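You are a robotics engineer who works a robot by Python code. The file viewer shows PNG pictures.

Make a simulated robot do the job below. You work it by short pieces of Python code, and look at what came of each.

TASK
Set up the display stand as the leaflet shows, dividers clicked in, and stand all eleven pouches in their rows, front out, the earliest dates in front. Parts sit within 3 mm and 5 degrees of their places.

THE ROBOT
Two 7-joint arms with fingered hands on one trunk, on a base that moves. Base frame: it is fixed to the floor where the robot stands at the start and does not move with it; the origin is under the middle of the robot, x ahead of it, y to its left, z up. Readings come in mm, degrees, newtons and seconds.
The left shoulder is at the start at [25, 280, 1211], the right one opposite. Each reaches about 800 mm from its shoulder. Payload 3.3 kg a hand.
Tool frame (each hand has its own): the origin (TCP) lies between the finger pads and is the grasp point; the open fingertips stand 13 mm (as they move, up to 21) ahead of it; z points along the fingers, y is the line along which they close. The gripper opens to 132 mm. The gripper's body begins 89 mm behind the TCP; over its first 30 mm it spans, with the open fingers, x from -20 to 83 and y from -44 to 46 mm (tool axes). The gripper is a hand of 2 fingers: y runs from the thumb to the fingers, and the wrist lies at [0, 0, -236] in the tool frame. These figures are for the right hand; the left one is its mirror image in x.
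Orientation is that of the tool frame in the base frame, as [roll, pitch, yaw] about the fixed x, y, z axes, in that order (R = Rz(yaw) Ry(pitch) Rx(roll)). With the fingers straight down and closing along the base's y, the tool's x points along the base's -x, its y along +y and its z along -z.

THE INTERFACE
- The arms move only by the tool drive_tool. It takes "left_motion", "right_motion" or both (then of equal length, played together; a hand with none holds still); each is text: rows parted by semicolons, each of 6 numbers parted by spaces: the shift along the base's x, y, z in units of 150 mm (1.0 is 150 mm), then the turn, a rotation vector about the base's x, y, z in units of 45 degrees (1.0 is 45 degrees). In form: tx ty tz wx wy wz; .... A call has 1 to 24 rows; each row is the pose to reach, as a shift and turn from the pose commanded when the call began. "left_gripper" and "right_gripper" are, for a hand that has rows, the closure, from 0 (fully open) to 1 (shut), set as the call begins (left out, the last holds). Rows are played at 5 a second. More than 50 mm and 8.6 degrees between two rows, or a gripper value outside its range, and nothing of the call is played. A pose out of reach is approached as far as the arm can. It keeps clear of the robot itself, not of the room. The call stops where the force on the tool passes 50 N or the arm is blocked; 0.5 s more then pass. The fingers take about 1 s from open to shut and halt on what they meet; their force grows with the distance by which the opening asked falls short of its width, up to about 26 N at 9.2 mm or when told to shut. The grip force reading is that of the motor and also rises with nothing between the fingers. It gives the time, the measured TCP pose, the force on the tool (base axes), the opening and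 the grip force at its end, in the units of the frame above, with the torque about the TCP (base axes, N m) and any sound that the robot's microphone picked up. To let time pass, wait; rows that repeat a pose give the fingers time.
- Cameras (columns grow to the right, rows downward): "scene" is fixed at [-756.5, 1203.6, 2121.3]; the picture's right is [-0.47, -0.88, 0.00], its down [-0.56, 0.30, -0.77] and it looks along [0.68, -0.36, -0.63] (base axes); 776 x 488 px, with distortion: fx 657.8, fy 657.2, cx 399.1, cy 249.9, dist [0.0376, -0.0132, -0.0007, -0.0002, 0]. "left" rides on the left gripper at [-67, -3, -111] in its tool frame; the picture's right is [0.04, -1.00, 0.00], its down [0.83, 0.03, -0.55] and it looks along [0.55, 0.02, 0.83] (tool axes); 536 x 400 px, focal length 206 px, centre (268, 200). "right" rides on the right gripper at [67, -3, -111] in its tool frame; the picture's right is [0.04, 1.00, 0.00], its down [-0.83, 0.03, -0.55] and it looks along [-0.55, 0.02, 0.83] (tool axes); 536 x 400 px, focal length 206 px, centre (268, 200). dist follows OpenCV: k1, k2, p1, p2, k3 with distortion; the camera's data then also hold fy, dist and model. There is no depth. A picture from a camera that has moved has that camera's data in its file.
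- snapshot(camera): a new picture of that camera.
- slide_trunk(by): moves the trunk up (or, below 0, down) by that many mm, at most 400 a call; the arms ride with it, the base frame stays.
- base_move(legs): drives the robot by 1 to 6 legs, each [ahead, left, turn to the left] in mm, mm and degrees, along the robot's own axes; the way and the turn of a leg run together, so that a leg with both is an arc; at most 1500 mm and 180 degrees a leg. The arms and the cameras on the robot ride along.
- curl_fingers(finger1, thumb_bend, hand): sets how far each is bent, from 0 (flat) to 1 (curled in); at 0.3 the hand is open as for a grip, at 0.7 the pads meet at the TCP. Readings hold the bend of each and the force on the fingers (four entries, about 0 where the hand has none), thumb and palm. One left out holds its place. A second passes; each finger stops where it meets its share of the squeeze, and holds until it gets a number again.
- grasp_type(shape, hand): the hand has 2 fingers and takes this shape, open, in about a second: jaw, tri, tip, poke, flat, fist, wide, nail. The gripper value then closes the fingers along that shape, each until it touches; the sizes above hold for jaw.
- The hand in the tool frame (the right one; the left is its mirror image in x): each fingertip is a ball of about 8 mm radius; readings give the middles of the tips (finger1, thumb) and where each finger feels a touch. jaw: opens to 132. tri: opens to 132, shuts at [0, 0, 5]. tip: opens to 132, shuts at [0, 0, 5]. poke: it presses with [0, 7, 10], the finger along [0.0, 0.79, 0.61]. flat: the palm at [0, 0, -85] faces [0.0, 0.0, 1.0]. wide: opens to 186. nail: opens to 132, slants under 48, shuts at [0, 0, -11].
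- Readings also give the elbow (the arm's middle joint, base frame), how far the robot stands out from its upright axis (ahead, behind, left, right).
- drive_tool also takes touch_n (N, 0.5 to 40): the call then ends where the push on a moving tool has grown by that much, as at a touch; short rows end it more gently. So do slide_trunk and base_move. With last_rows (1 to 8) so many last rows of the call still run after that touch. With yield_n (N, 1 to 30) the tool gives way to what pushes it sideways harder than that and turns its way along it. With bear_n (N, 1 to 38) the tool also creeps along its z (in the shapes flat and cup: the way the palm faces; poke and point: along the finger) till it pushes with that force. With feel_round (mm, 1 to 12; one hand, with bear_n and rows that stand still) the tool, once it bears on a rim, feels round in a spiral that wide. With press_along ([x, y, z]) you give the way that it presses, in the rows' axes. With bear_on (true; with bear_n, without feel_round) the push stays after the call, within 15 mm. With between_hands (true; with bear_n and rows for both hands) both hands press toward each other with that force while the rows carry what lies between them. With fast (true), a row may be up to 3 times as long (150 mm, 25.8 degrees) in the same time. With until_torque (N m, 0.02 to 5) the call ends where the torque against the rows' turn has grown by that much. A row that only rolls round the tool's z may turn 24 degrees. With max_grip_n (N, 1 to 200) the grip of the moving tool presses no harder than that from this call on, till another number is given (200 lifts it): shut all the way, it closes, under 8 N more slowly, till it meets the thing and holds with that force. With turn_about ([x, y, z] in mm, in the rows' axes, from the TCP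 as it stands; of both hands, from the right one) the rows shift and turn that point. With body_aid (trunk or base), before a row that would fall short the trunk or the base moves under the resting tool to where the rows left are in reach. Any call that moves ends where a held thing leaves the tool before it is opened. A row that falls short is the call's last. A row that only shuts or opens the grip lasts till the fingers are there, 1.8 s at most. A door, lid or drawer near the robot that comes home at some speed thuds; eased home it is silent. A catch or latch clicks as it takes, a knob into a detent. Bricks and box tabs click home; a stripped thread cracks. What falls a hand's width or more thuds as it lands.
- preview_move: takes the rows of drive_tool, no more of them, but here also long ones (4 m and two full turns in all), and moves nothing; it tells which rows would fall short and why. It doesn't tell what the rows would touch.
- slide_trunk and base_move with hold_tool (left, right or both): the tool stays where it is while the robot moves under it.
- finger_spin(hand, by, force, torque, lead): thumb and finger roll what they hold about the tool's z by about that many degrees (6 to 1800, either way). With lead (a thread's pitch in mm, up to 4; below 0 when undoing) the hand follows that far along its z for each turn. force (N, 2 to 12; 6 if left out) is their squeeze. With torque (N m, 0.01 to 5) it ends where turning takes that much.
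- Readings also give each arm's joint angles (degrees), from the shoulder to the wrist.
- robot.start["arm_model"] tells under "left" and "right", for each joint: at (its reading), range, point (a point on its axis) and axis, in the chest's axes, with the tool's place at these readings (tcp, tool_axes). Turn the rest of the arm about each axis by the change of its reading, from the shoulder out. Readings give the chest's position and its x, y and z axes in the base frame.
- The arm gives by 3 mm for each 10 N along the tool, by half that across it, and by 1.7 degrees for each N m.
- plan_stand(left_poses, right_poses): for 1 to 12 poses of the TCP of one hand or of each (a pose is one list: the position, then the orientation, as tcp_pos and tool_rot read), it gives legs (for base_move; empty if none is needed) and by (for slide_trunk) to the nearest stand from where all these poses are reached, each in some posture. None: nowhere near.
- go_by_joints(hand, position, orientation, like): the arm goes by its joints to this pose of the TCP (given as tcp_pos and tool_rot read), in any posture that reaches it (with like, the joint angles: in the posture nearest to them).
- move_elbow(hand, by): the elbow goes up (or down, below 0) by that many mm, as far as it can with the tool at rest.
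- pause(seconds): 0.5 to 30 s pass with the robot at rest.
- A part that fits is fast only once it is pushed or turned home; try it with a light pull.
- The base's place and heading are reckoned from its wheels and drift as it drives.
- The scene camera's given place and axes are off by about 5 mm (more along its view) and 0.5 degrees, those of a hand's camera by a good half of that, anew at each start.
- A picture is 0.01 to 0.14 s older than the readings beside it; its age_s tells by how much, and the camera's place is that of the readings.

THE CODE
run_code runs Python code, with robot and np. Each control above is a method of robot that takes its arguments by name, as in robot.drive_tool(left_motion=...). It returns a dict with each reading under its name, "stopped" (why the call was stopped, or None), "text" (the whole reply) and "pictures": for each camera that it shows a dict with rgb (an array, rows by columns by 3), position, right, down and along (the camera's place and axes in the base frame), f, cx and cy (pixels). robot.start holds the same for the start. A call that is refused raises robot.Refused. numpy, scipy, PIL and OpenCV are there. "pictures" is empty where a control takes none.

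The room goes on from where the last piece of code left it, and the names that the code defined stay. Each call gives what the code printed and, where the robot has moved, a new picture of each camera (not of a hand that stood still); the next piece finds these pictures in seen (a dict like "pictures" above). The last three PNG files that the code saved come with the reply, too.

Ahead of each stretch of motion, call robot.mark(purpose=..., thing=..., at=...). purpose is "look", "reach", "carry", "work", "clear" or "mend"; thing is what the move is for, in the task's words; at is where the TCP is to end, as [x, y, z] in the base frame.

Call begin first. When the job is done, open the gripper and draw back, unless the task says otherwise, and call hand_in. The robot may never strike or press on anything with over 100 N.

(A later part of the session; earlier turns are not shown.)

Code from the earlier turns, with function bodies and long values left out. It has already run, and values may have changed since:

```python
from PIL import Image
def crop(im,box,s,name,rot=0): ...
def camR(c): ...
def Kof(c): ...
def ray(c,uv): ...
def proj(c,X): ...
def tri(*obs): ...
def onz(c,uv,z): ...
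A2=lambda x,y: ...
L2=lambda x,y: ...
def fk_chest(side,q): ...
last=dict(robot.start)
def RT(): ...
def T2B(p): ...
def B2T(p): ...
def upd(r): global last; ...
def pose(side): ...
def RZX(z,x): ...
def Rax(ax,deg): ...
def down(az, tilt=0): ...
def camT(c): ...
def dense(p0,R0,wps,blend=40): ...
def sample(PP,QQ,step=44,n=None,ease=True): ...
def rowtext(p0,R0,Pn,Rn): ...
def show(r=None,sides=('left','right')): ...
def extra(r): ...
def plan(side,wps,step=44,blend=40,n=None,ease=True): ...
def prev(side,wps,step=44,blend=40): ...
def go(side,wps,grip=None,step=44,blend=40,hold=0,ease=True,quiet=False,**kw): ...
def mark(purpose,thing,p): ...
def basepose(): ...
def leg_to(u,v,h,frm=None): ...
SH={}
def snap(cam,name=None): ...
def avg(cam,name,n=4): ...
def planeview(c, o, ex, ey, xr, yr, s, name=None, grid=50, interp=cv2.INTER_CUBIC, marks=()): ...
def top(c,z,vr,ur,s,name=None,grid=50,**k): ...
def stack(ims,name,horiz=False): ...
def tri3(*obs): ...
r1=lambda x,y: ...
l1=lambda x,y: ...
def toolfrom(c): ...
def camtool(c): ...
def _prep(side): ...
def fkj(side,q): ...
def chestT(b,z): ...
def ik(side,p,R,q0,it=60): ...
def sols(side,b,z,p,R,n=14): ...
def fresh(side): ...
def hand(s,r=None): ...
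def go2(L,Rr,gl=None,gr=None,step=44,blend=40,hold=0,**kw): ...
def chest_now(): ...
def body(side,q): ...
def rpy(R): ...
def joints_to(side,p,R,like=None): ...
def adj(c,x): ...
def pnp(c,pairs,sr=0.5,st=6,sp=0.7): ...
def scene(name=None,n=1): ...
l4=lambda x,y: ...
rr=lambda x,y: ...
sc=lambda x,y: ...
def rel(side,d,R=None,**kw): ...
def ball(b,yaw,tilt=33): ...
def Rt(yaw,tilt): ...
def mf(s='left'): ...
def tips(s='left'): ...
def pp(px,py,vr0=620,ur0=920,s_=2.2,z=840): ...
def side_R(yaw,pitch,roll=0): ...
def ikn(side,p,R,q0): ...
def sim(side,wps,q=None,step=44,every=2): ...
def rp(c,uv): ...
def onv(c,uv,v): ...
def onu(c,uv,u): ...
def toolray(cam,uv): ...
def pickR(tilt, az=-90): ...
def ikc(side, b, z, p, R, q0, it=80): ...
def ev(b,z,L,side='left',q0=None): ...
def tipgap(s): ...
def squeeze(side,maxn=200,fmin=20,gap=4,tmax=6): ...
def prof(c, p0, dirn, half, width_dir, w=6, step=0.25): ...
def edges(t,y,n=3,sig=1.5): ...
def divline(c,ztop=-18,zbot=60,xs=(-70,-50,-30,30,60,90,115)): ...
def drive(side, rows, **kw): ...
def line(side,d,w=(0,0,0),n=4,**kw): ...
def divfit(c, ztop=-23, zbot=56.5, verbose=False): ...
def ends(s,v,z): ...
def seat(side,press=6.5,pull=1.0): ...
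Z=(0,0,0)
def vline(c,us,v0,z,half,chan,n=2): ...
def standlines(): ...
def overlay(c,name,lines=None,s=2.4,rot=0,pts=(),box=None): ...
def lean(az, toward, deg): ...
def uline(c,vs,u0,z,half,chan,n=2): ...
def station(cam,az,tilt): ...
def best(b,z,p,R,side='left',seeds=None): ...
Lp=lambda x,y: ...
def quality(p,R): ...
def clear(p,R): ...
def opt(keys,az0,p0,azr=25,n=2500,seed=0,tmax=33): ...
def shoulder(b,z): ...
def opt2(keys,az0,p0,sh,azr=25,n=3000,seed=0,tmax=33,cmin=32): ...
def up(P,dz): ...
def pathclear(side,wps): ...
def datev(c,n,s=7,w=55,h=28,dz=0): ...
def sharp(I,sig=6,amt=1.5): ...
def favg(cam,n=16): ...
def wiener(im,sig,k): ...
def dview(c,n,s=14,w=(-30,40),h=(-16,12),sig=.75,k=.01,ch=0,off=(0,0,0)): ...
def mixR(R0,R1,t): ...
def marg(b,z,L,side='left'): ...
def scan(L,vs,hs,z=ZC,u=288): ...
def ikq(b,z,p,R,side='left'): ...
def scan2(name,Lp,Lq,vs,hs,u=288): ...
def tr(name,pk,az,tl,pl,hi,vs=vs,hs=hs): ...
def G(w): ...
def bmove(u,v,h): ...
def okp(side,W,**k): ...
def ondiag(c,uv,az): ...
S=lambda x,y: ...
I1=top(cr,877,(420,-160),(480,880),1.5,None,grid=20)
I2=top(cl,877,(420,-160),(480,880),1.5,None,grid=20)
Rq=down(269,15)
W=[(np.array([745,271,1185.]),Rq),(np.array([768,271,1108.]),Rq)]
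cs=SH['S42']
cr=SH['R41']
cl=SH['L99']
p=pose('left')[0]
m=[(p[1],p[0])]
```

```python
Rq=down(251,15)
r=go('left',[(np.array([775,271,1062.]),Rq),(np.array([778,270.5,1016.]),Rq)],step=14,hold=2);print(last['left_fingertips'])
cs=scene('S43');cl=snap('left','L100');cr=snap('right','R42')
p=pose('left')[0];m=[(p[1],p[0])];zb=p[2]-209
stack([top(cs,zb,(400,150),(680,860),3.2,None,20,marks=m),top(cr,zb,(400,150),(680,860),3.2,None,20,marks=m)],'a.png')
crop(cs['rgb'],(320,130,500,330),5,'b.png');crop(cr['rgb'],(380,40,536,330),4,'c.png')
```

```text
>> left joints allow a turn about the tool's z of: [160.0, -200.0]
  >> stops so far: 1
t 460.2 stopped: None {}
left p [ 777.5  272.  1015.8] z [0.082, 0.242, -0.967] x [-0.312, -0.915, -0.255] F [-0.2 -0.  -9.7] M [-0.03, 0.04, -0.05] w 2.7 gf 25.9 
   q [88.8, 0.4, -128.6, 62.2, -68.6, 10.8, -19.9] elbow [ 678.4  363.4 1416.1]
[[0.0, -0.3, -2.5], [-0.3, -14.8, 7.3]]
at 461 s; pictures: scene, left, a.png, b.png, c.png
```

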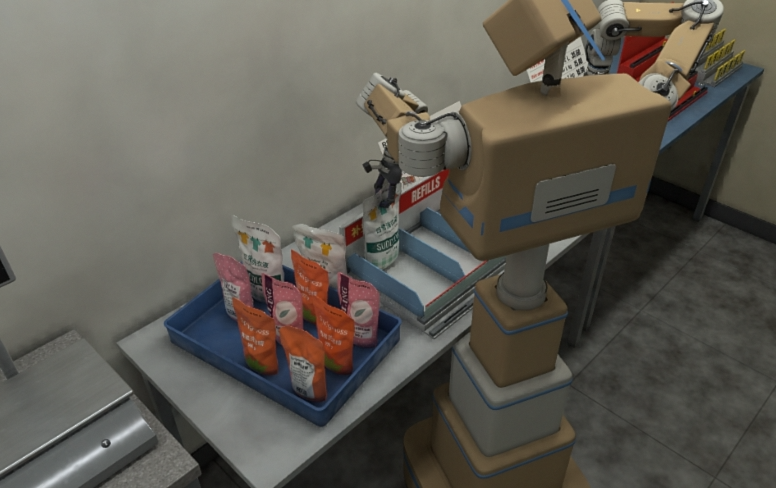

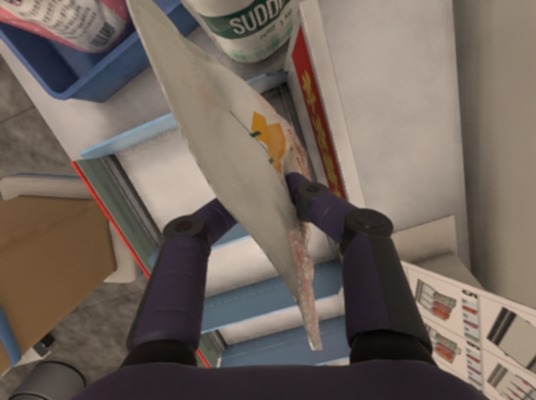

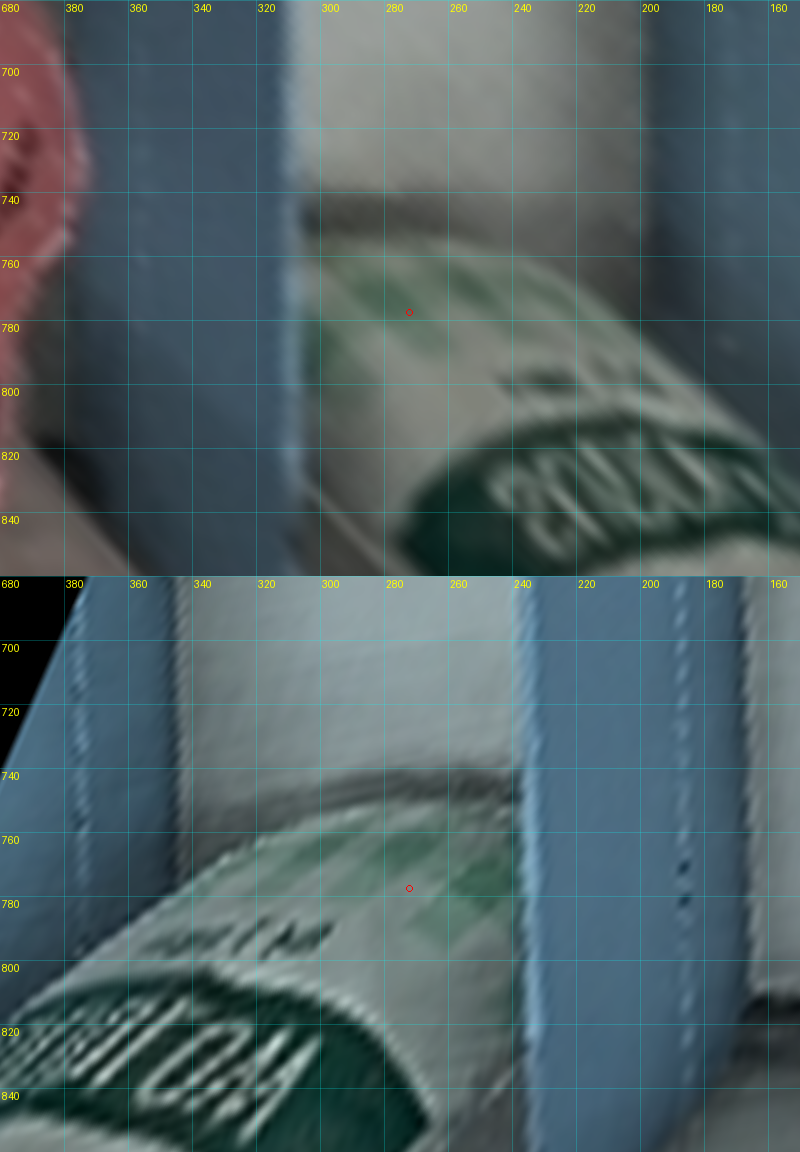

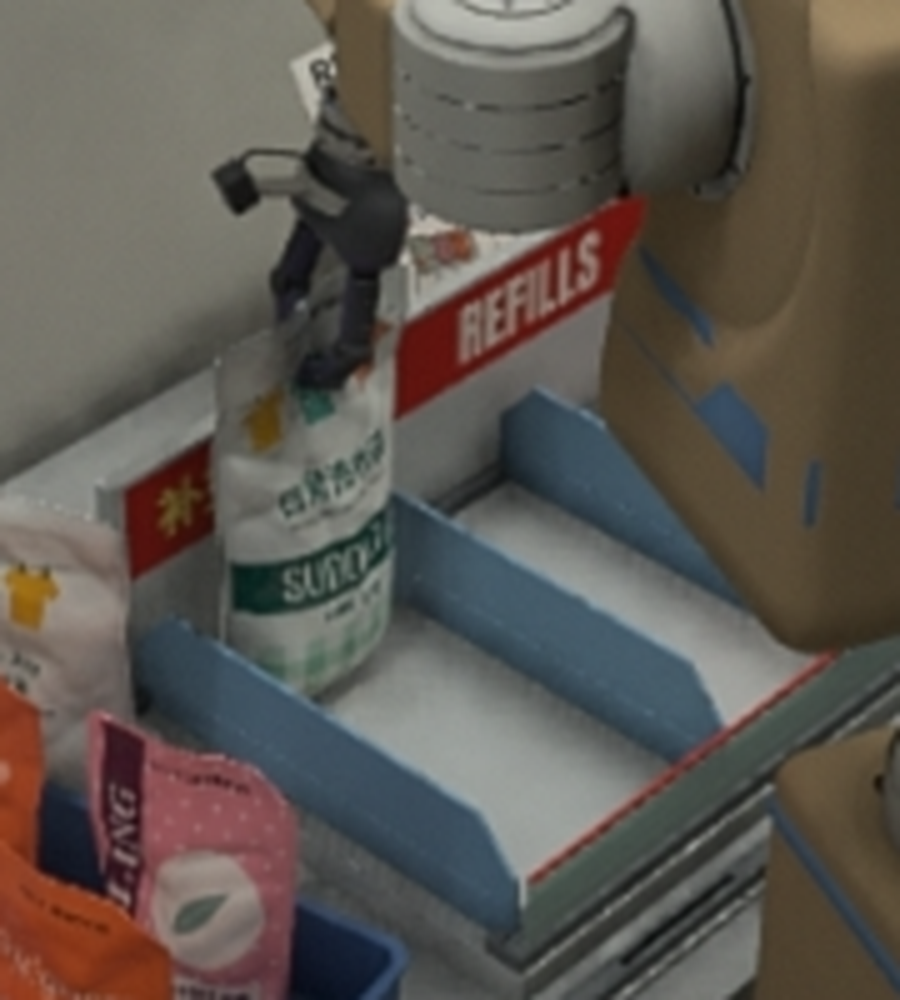

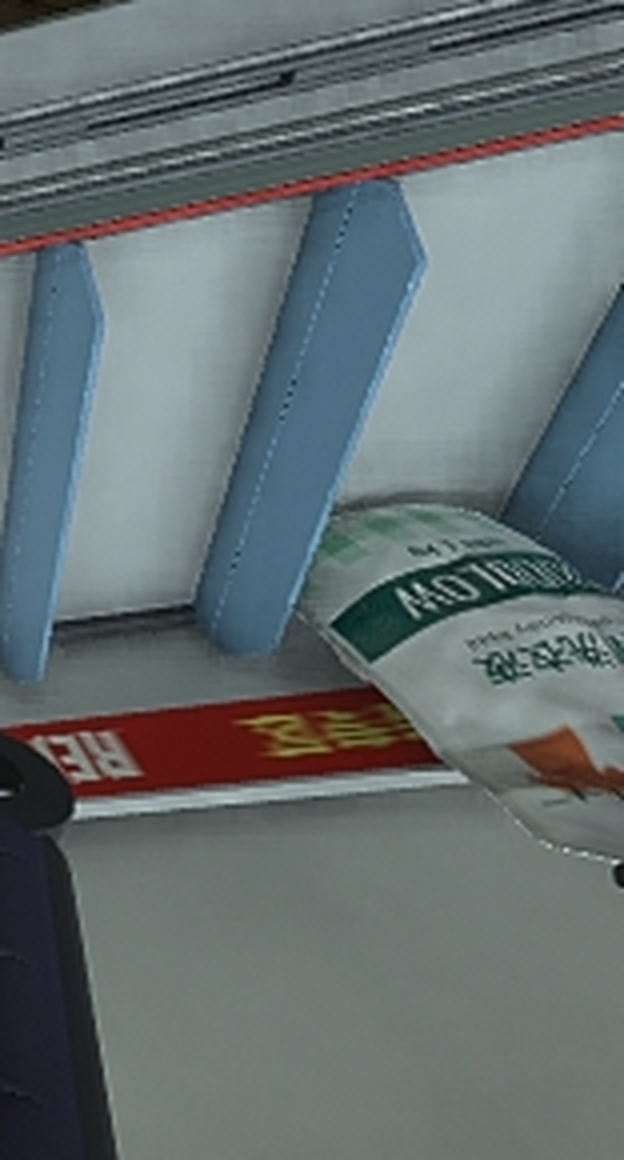

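```python
r=drive('left',[((-2*min(1,i/2),0,-3*i),Z) for i in range(1,9)],touch_n=8)
print(mf('left'),last['left_fingertips'])
cs=scene('S44');cl=snap('left','L101');cr=snap('right','R43')
crop(cs['rgb'],(320,130,500,330),5,'b.png');crop(cr['rgb'],(380,40,536,330),4,'c.png')
```

```text
>> left joints allow a turn about the tool's z of: [160.0, -210.0]
  >> stops so far: 1
  >> stopped in row 8 (left hand): the force on the tool changed by as much as was asked; the commanded pose now lies on the row's line, as far along as the tool got
t 465.2 stopped: stopped in row 8 (left hand): the force on the tool changed by as much as was asked; the commanded pose now lies on the row's line, as far along as the tool got {}
left p [777.2 270.  998.8] z [0.084, 0.243, -0.966] x [-0.308, -0.916, -0.257] F [ 0.4  0.2 -3.4] M [0.04, -0.01, -0.02] w 4.5 gf 25.5 
   q [86.3, -1.1, -129.8, 58.5, -67.2, 10.9, -21.0] elbow [ 676.1  358.4 1405.4]
[ 0.4  0.2 -3.4] [[0.2, -3.3, -6.1], [-0.3, -14.8, 7.3]]
at 466 s; pictures: scene, left, b.png, c.png
```

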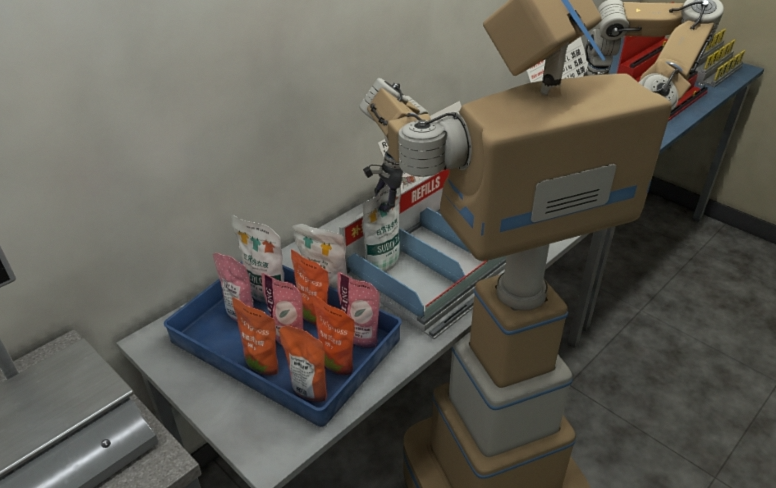

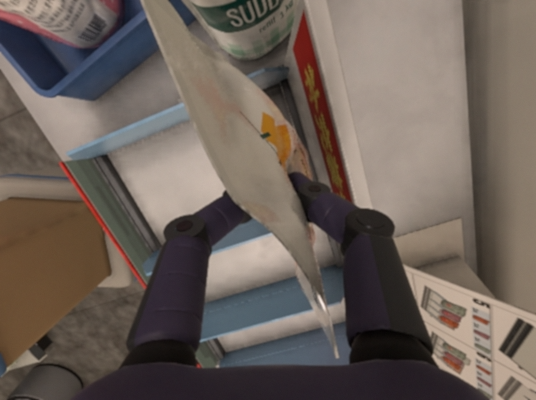

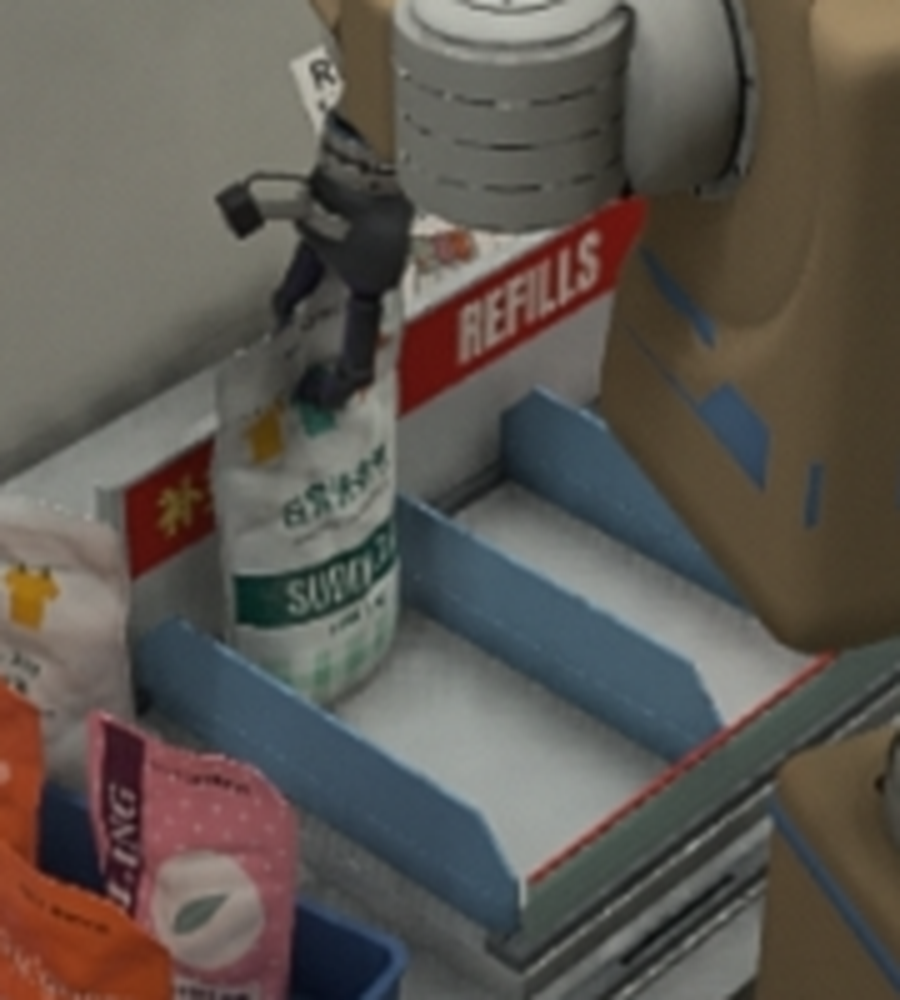

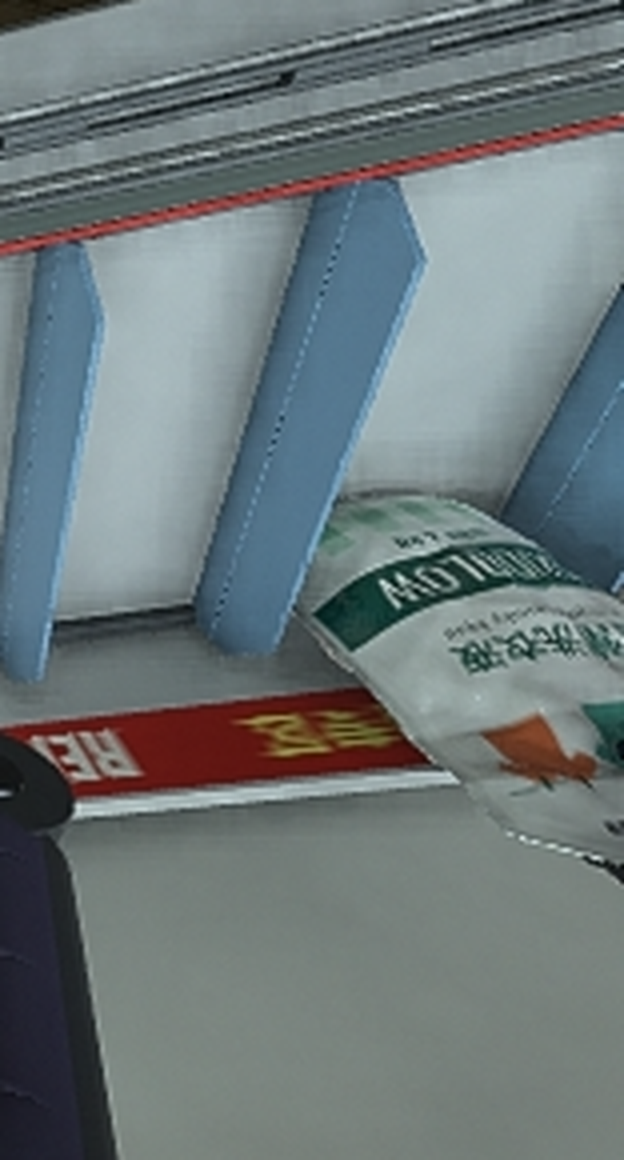

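```python
mark('clear','white pouch dated 03 DEC 29',[778,270,1105])
r=drive('left',[((0,0,-3),Z)])
r=drive('left',[((2,0,0),Z)]*2,left_gripper=G(66))
print(mf('left'),last['left_fingertips'])
cs=scene('S45');cl=snap('left','L102');cr=snap('right','R44')
crop(cs['rgb'],(320,130,500,330),5,'b.png');crop(cr['rgb'],(380,40,536,330),4,'c.png')
```

```text
>> left joints allow a turn about the tool's z of: [160.0, -210.0]
  >> stops so far: 1
t 466.3 stopped: None {}
left p [775.9 270.  998.5] z [0.084, 0.245, -0.966] x [-0.308, -0.915, -0.259] F [ 0.   0.7 -1.8] M [0.04, -0.02, 0.0] w 4.7 gf 26.2 
   q [85.9, -1.3, -130.1, 57.9, -67.1, 10.9, -21.1] elbow [ 674.7  357.2 1401.6]
  >> left joints allow a turn about the tool's z of: [160.0, -210.0]
  >> stops so far: 1
t 467.2 stopped: None {}
left p [779.5 268.9 997.6] z [0.082, 0.242, -0.967] x [-0.31, -0.916, -0.255] F [-1.2  0.3  4.5] M [0.07, 0.17, -0.01] w 70.4 gf 0.1 
   q [85.7, -1.6, -130.4, 56.6, -66.9, 11.7, -22.0] elbow [ 676.3  355.7 1399.7]
[-1.2  0.3  4.5] [[0.0, 46.4, 4.1], [0.4, -43.7, 5.0]]
at 468 s; pictures: scene, left, b.png, c.png
```

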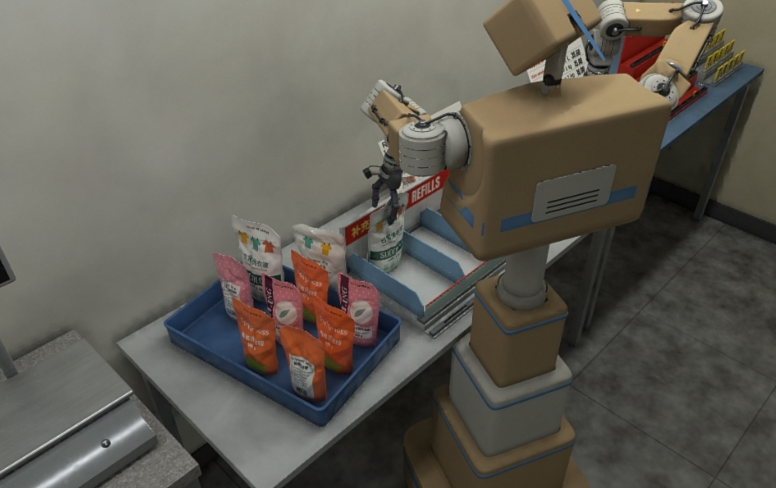

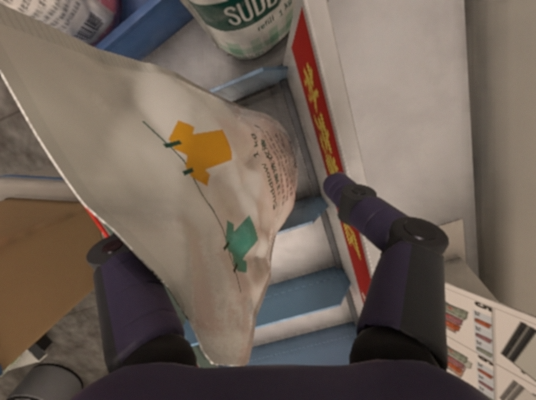

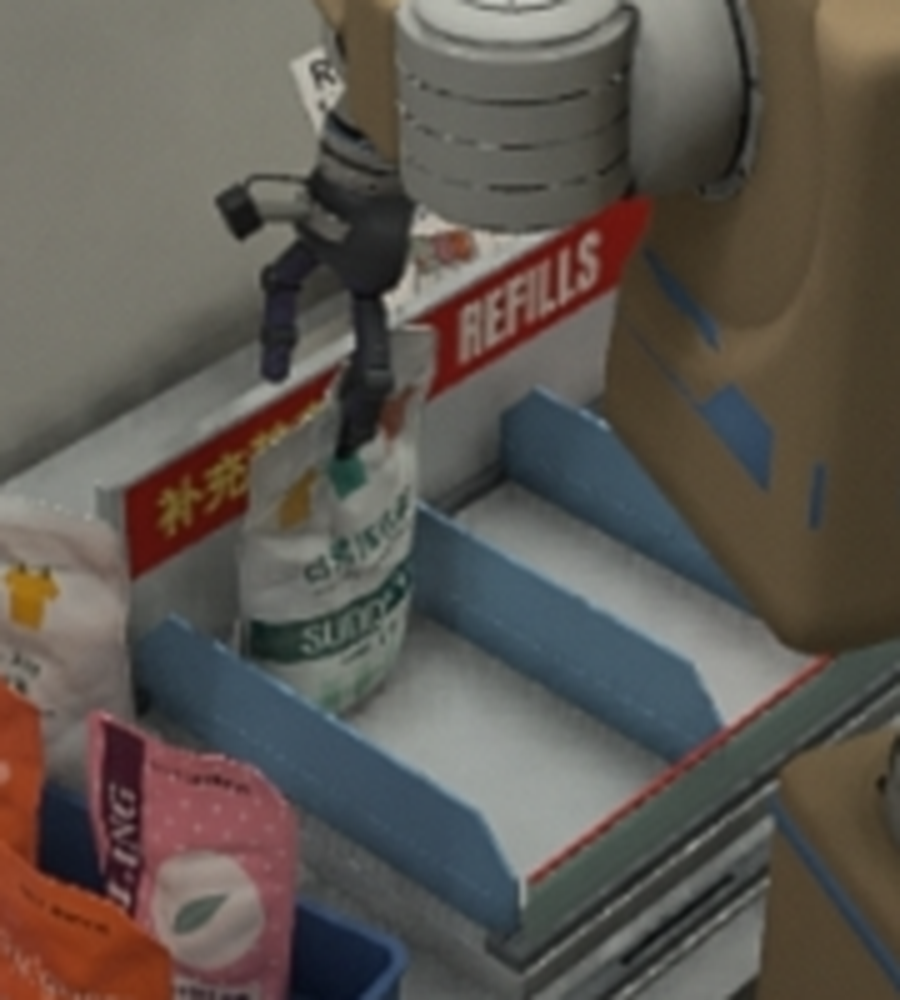

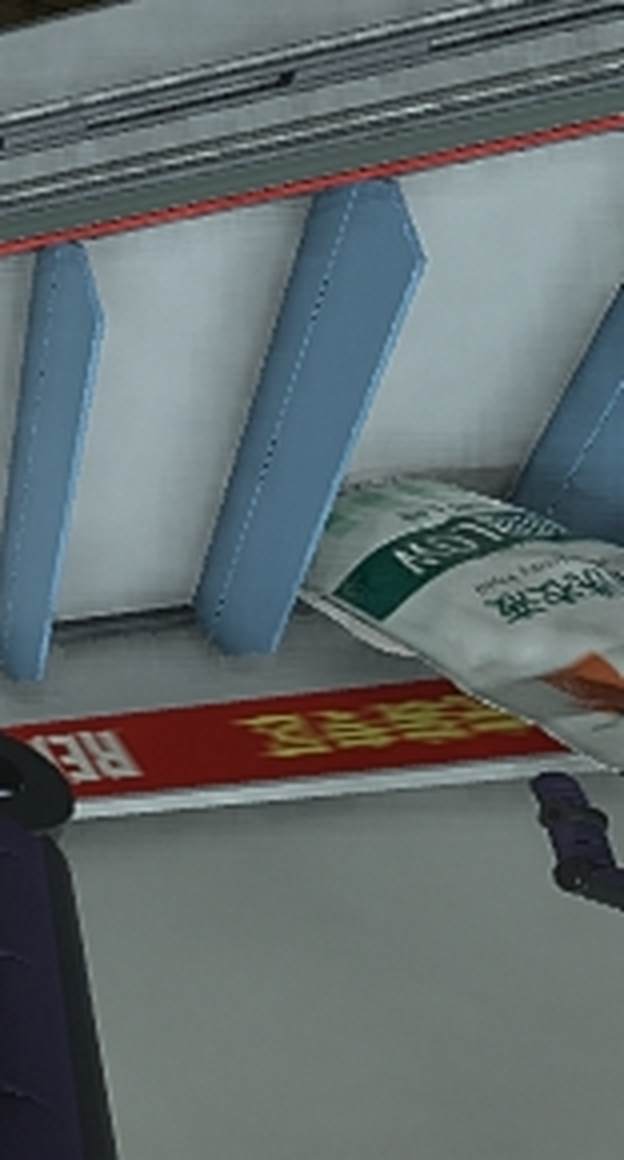

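```python
cs=scene('S45',4);cl=avg('left','L102',3)
Image.fromarray(cl['rgb']).resize((1340,1000),Image.LANCZOS).save('a.png')
I=overlay(cs,None,lines=[],s=9,box=(350,160,430,280),pts=tips());I.save('b.png')
print(tips());print({k:v for k,v in last.items() if 'touch' in k or 'finger' in k})
print(last['text'][:1500])
```

```text
[array([735.9, 284.7, 993.6]), array([821.2, 255.7, 992.7])]
{'left_finger_force': 0.1, 'left_finger forces': [0.1, 0.1, 0.0, 0.1, 0.1, 0.0], 'left_fingertips': [[0.0, 46.4, 4.1], [0.4, -43.7, 5.0]], 'right_finger_force': 0.1, 'right_finger forces': [0.1, 0.0, 0.0, 0.0, 0.0, 0.0], 'right_fingertips': [[0.4, 22.8, 5.5], [-0.3, -23.6, 5.3]]}
clock: 467.2
left_tcp_pos: [658.3, 496.6, 997.6]
left_tool_rot: [180.0, 14.8, -90.7]
left_ft_force: [-1.2, -0.1, 4.5]
left_ft_torque: [0.01, 0.18, -0.01]
left_gripper_width: 70.4
left_finger_force: 0.1
left_shape: jaw
left_bend: [0.47, 0.49]
left_finger forces: [0.1, 0.1, 0.0, 0.1, 0.1, 0.0]
left_fingertips: [[0.0, 46.4, 4.1], [0.4, -43.7, 5.0]]
left_joint angles: [85.7, -1.6, -130.4, 56.6, -66.9, 11.7, -22.0]
left_elbow: [533.3, 547.3, 1399.7]
right_tcp_pos: [476.5, -65.1, 1226.8]
right_tool_rot: [-177.2, 4.6, -177.6]
right_ft_force: [-0.7, 0.0, -0.1]
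right_ft_torque: [-0.01, 0.01, 0.0]
right_gripper_width: 29.9
right_finger_force: 0.1
right_shape: jaw
right_bend: [0.61, 0.61]
right_finger forces: [0.1, 0.0, 0.0, 0.0, 0.0, 0.0]
right_fingertips: [[0.4, 22.8, 5.5], [-0.3, -23.6, 5.3]]
right_joint angles: [127.4, 57.6, -114.5, 127.7, -84.2, 14.4, 58.0]
right_elbow: [304.6, -195.0, 1538.6]
left joints allow a turn about the tool's z of: [160.0, -210.0]
trunk travel left (down, up): [-721.0, 40.0]
robot x, y, heading: [196.5, 334.3, -6.9]
stands out: [514.0, 305.0, 340.0, 582.0]
chest position: [201.2, 331.1, 1440.7]
chest axes: [[0.9933, -0.1156, -0.0034], [0.1156, 0.9933, 0.0018], [0.0032, -0.0022, 1.0]]
stops so far: 1
at 468 s; pictures: a.png, b.png
```

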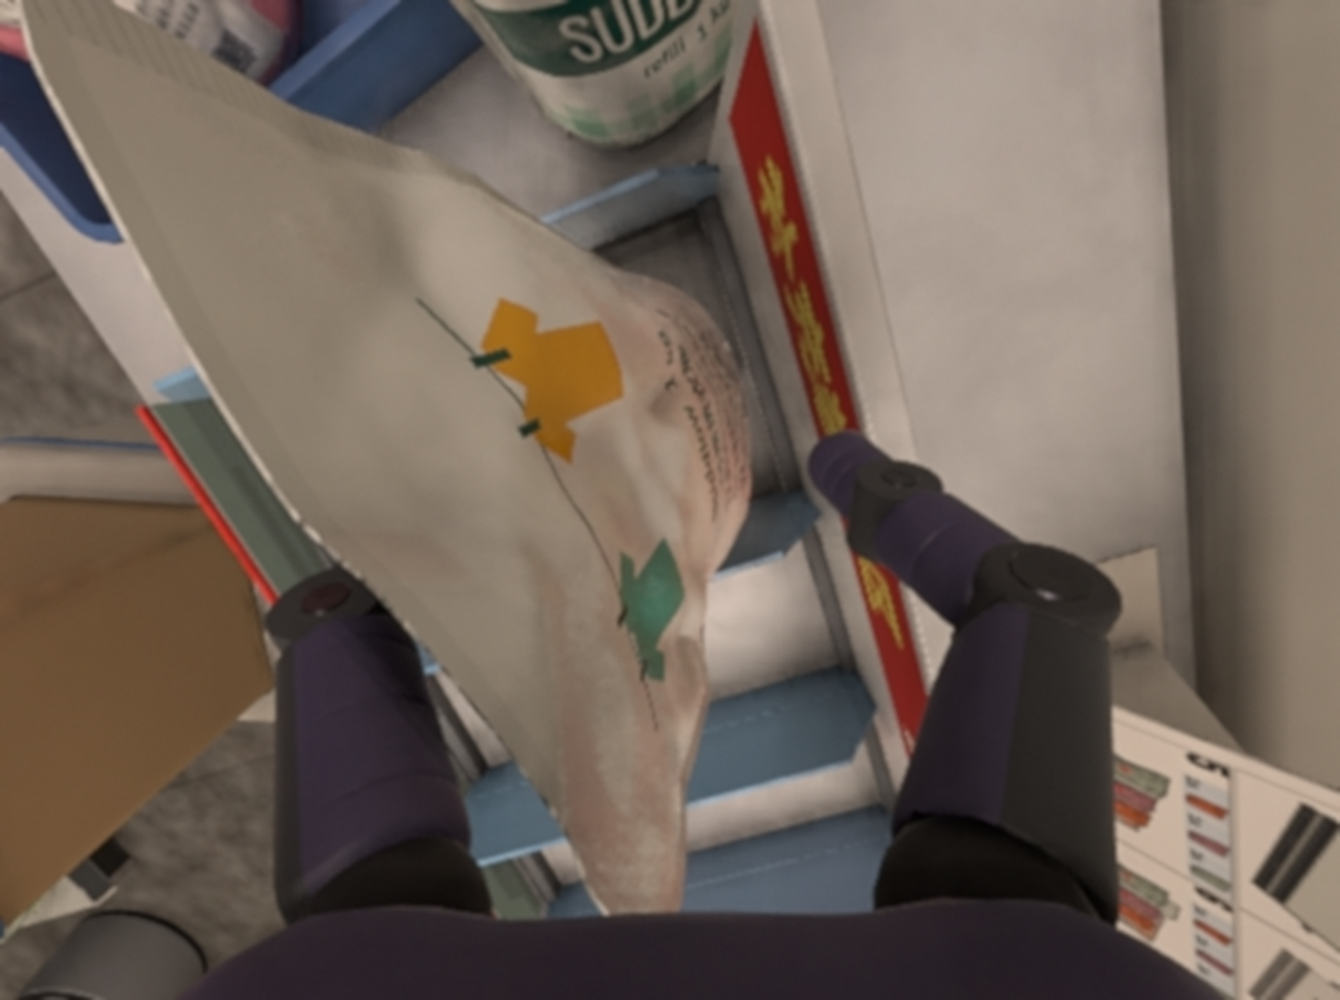

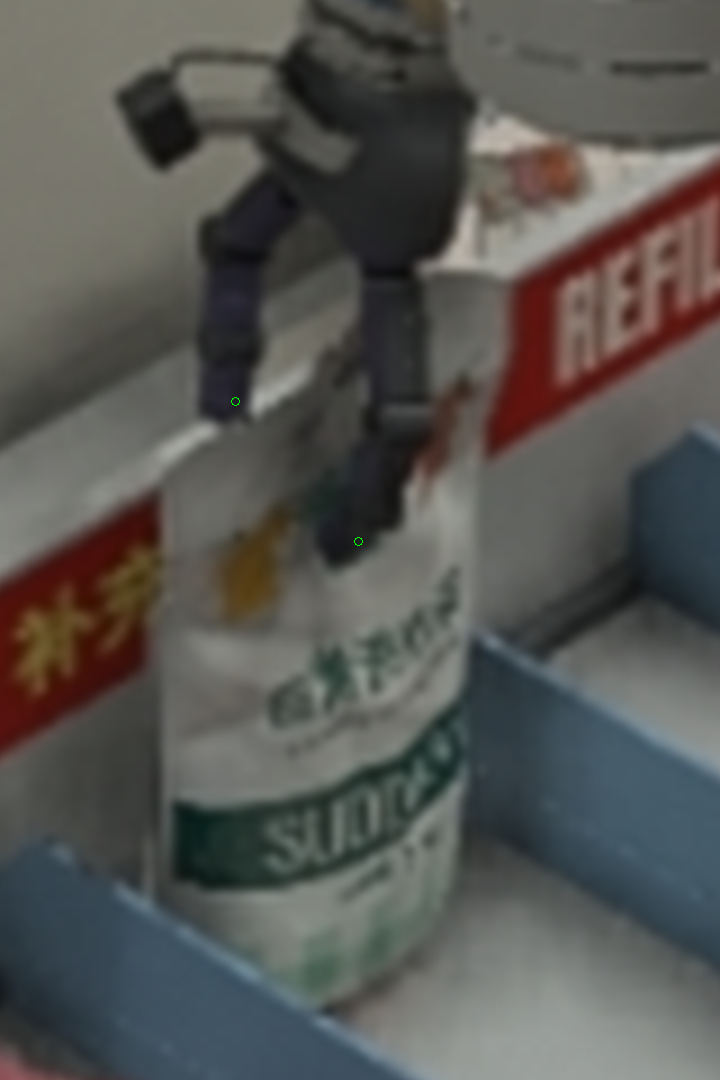

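```python
r=upd(robot.pause(seconds=0.5));print(mf('left'),RT().T@np.array(last['left_ft_torque']))
cs=scene('S46',3);cl=avg('left','L103',2);cr=avg('right','R45',2)
Image.fromarray(cl['rgb']).resize((1072,800),Image.LANCZOS).save('a.png')
I=overlay(cs,None,lines=[],s=9,box=(350,160,430,280),pts=tips());I.save('b.png')
crop(cr['rgb'],(400,120,536,300),6,'c.png')
```

```text
[-0.1 -0.  -0.1] [ 0.   0.  -0.1]
at 469 s; pictures: scene, left, a.png, b.png, c.png
```

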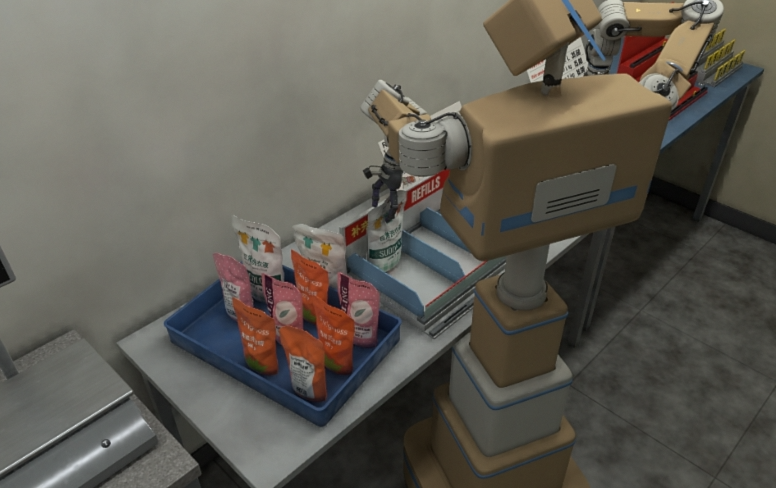

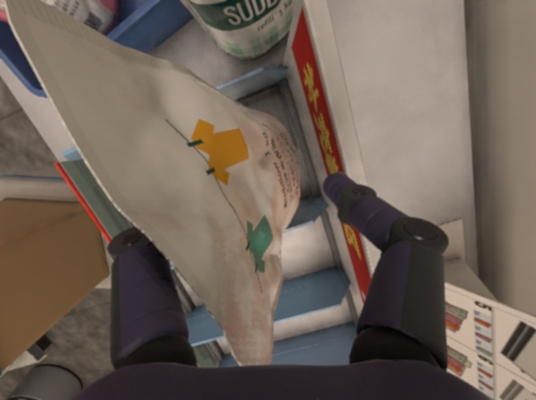

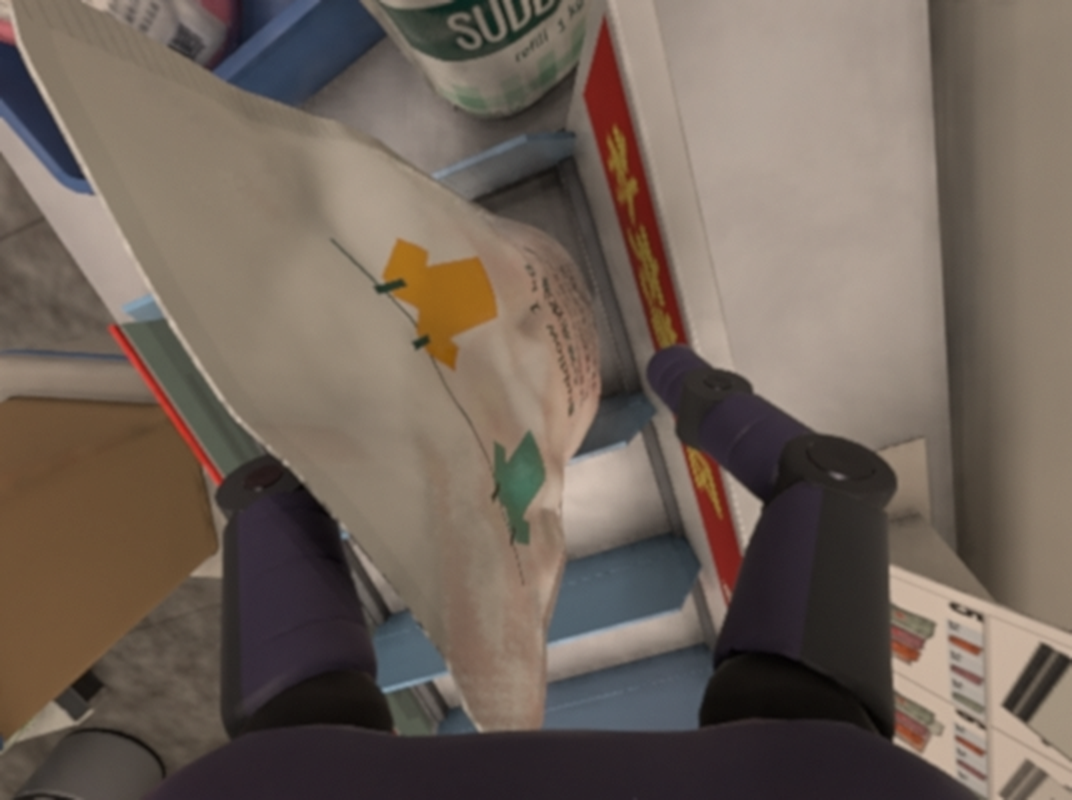

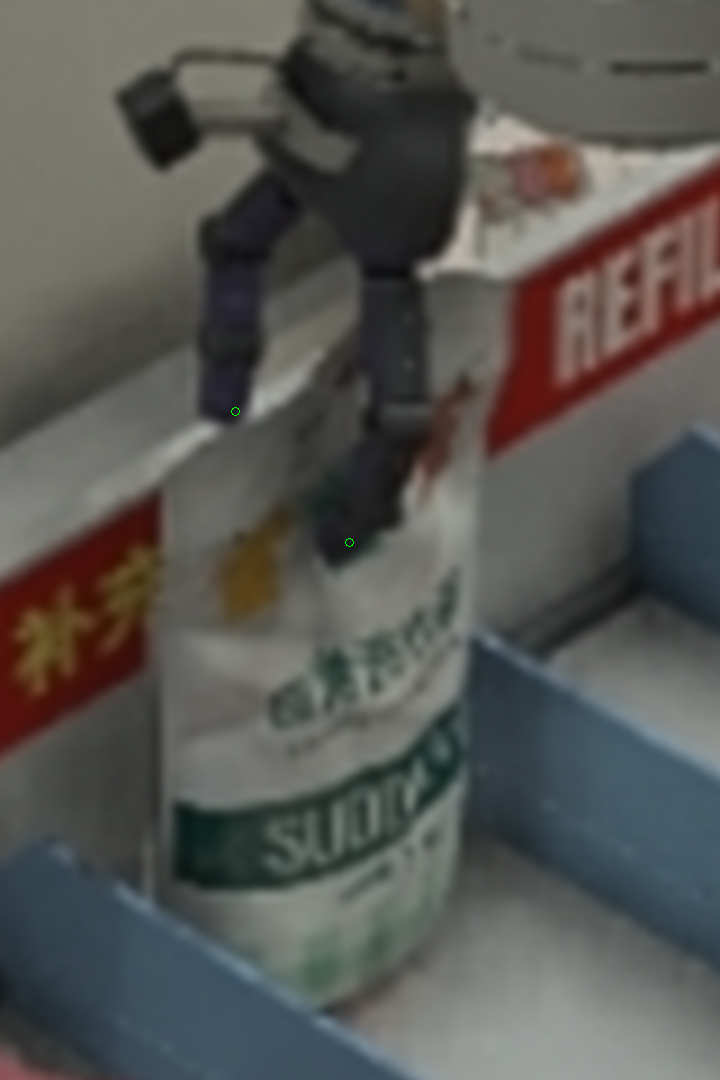

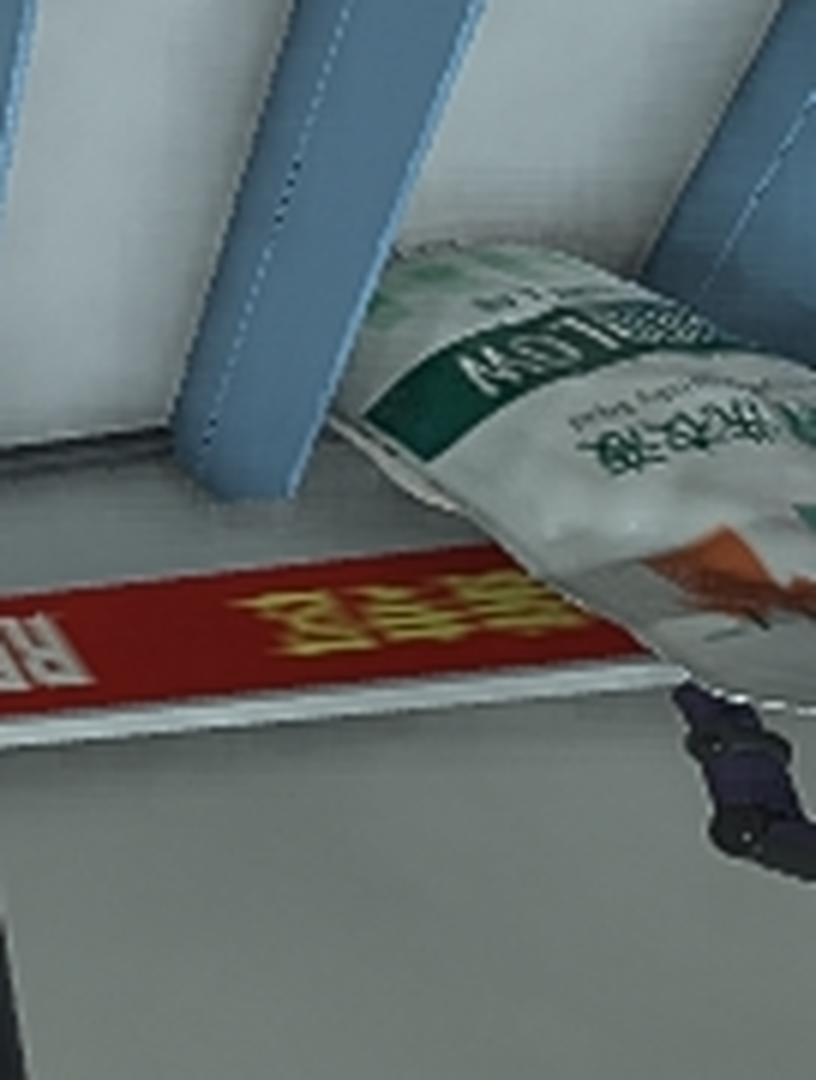

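```python
cs=SH['S46'];cl=SH['L103'];cr=SH['R45']
p=pose('left')[0];m=[(t[1],t[0]) for t in tips()]
A=stack([top(cs,794,(400,150),(680,860),2.6,None,20),top(cr,794,(400,150),(680,860),2.6,None,20)],'a.png')
B=stack([top(cs,1060,(400,150),(680,860),2.6,None,20,marks=m),top(cl,1060,(400,150),(680,860),2.6,None,20,marks=m)],'a.png')
stack([A,B],'a.png',True)
print(tri((cs,(350+160/9,160+475/9)),(cl,(14,12))), cl['position'])
print('yellow shirt',tri((cs,(350+250/9,160+570/9)),(cl,(228,148))))
stack([top(cl,850,(400,150),(680,860),4,None,20)],'b.png')
```

```text
(array([ 742.9,  356.8, 1052.2]), array([3.8, 3.8])) [ 792.9  302.4 1119.3]
yellow shirt (array([763.6, 302.8, 976.2]), array([1.5, 1.5]))
at 469 s; pictures: a.png, b.png
```

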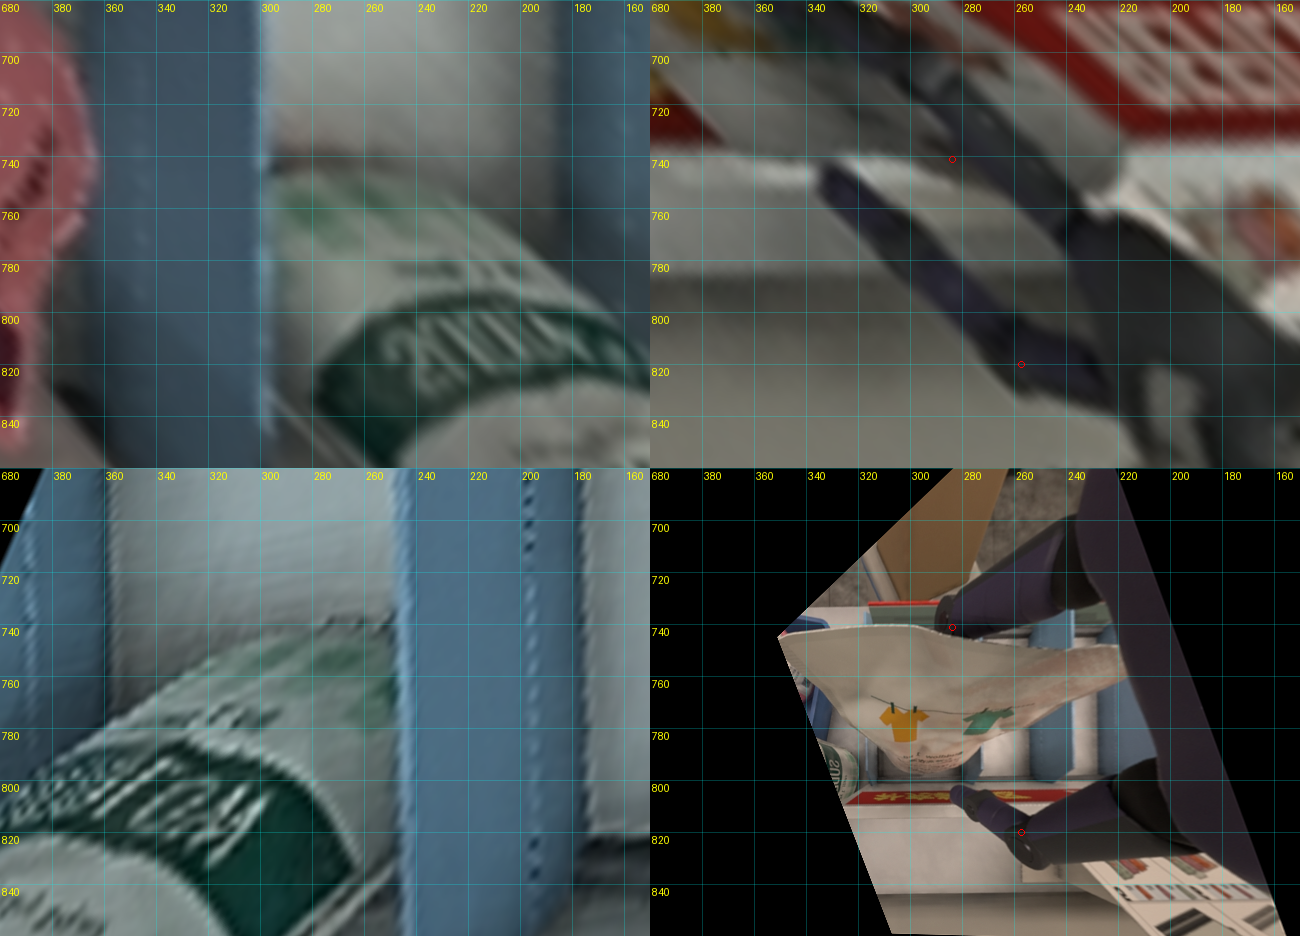

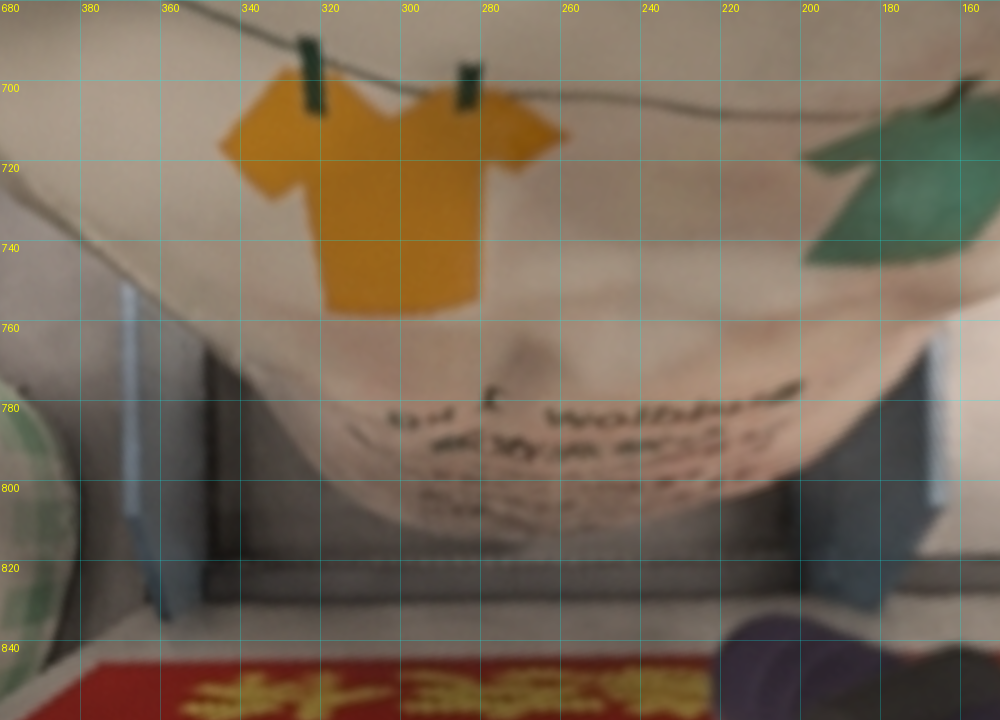

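```python
mark('mend','white pouch dated 03 DEC 29',[801,268,1000])
r=drive('left',[((4.4*i,0,0.6*i),Z) for i in range(1,6)]+[((22,0,3),Z)]*2)
cs=scene('S47');cl=snap('left','L104');cr=snap('right','R46')
m=[(t[1],t[0]) for t in tips()]
A=stack([top(cs,794,(400,150),(680,860),2.6,None,20),top(cr,794,(400,150),(680,860),2.6,None,20)],'a.png')
B=stack([top(cl,850,(400,150),(680,860),2.6,None,20,marks=m),top(cl,1060,(400,150),(680,860),2.6,None,20,marks=m)],'a.png')
stack([A,B],'a.png',True)
```

```text
>> left joints allow a turn about the tool's z of: [150.0, -240.0]
  >> stops so far: 1
t 470.6 stopped: None {}
left p [798.7 270.2 997.4] z [0.084, 0.241, -0.967] x [-0.31, -0.916, -0.255] F [-0.3 -0.5  0. ] M [0.05, -0.02, -0.01] w 66.4 gf 0.2 
   q [83.6, -3.0, -130.0, 46.9, -68.3, 13.6, -29.1] elbow [ 669.2  349.7 1390.6]
at 471 s; pictures: scene, left, a.png
```

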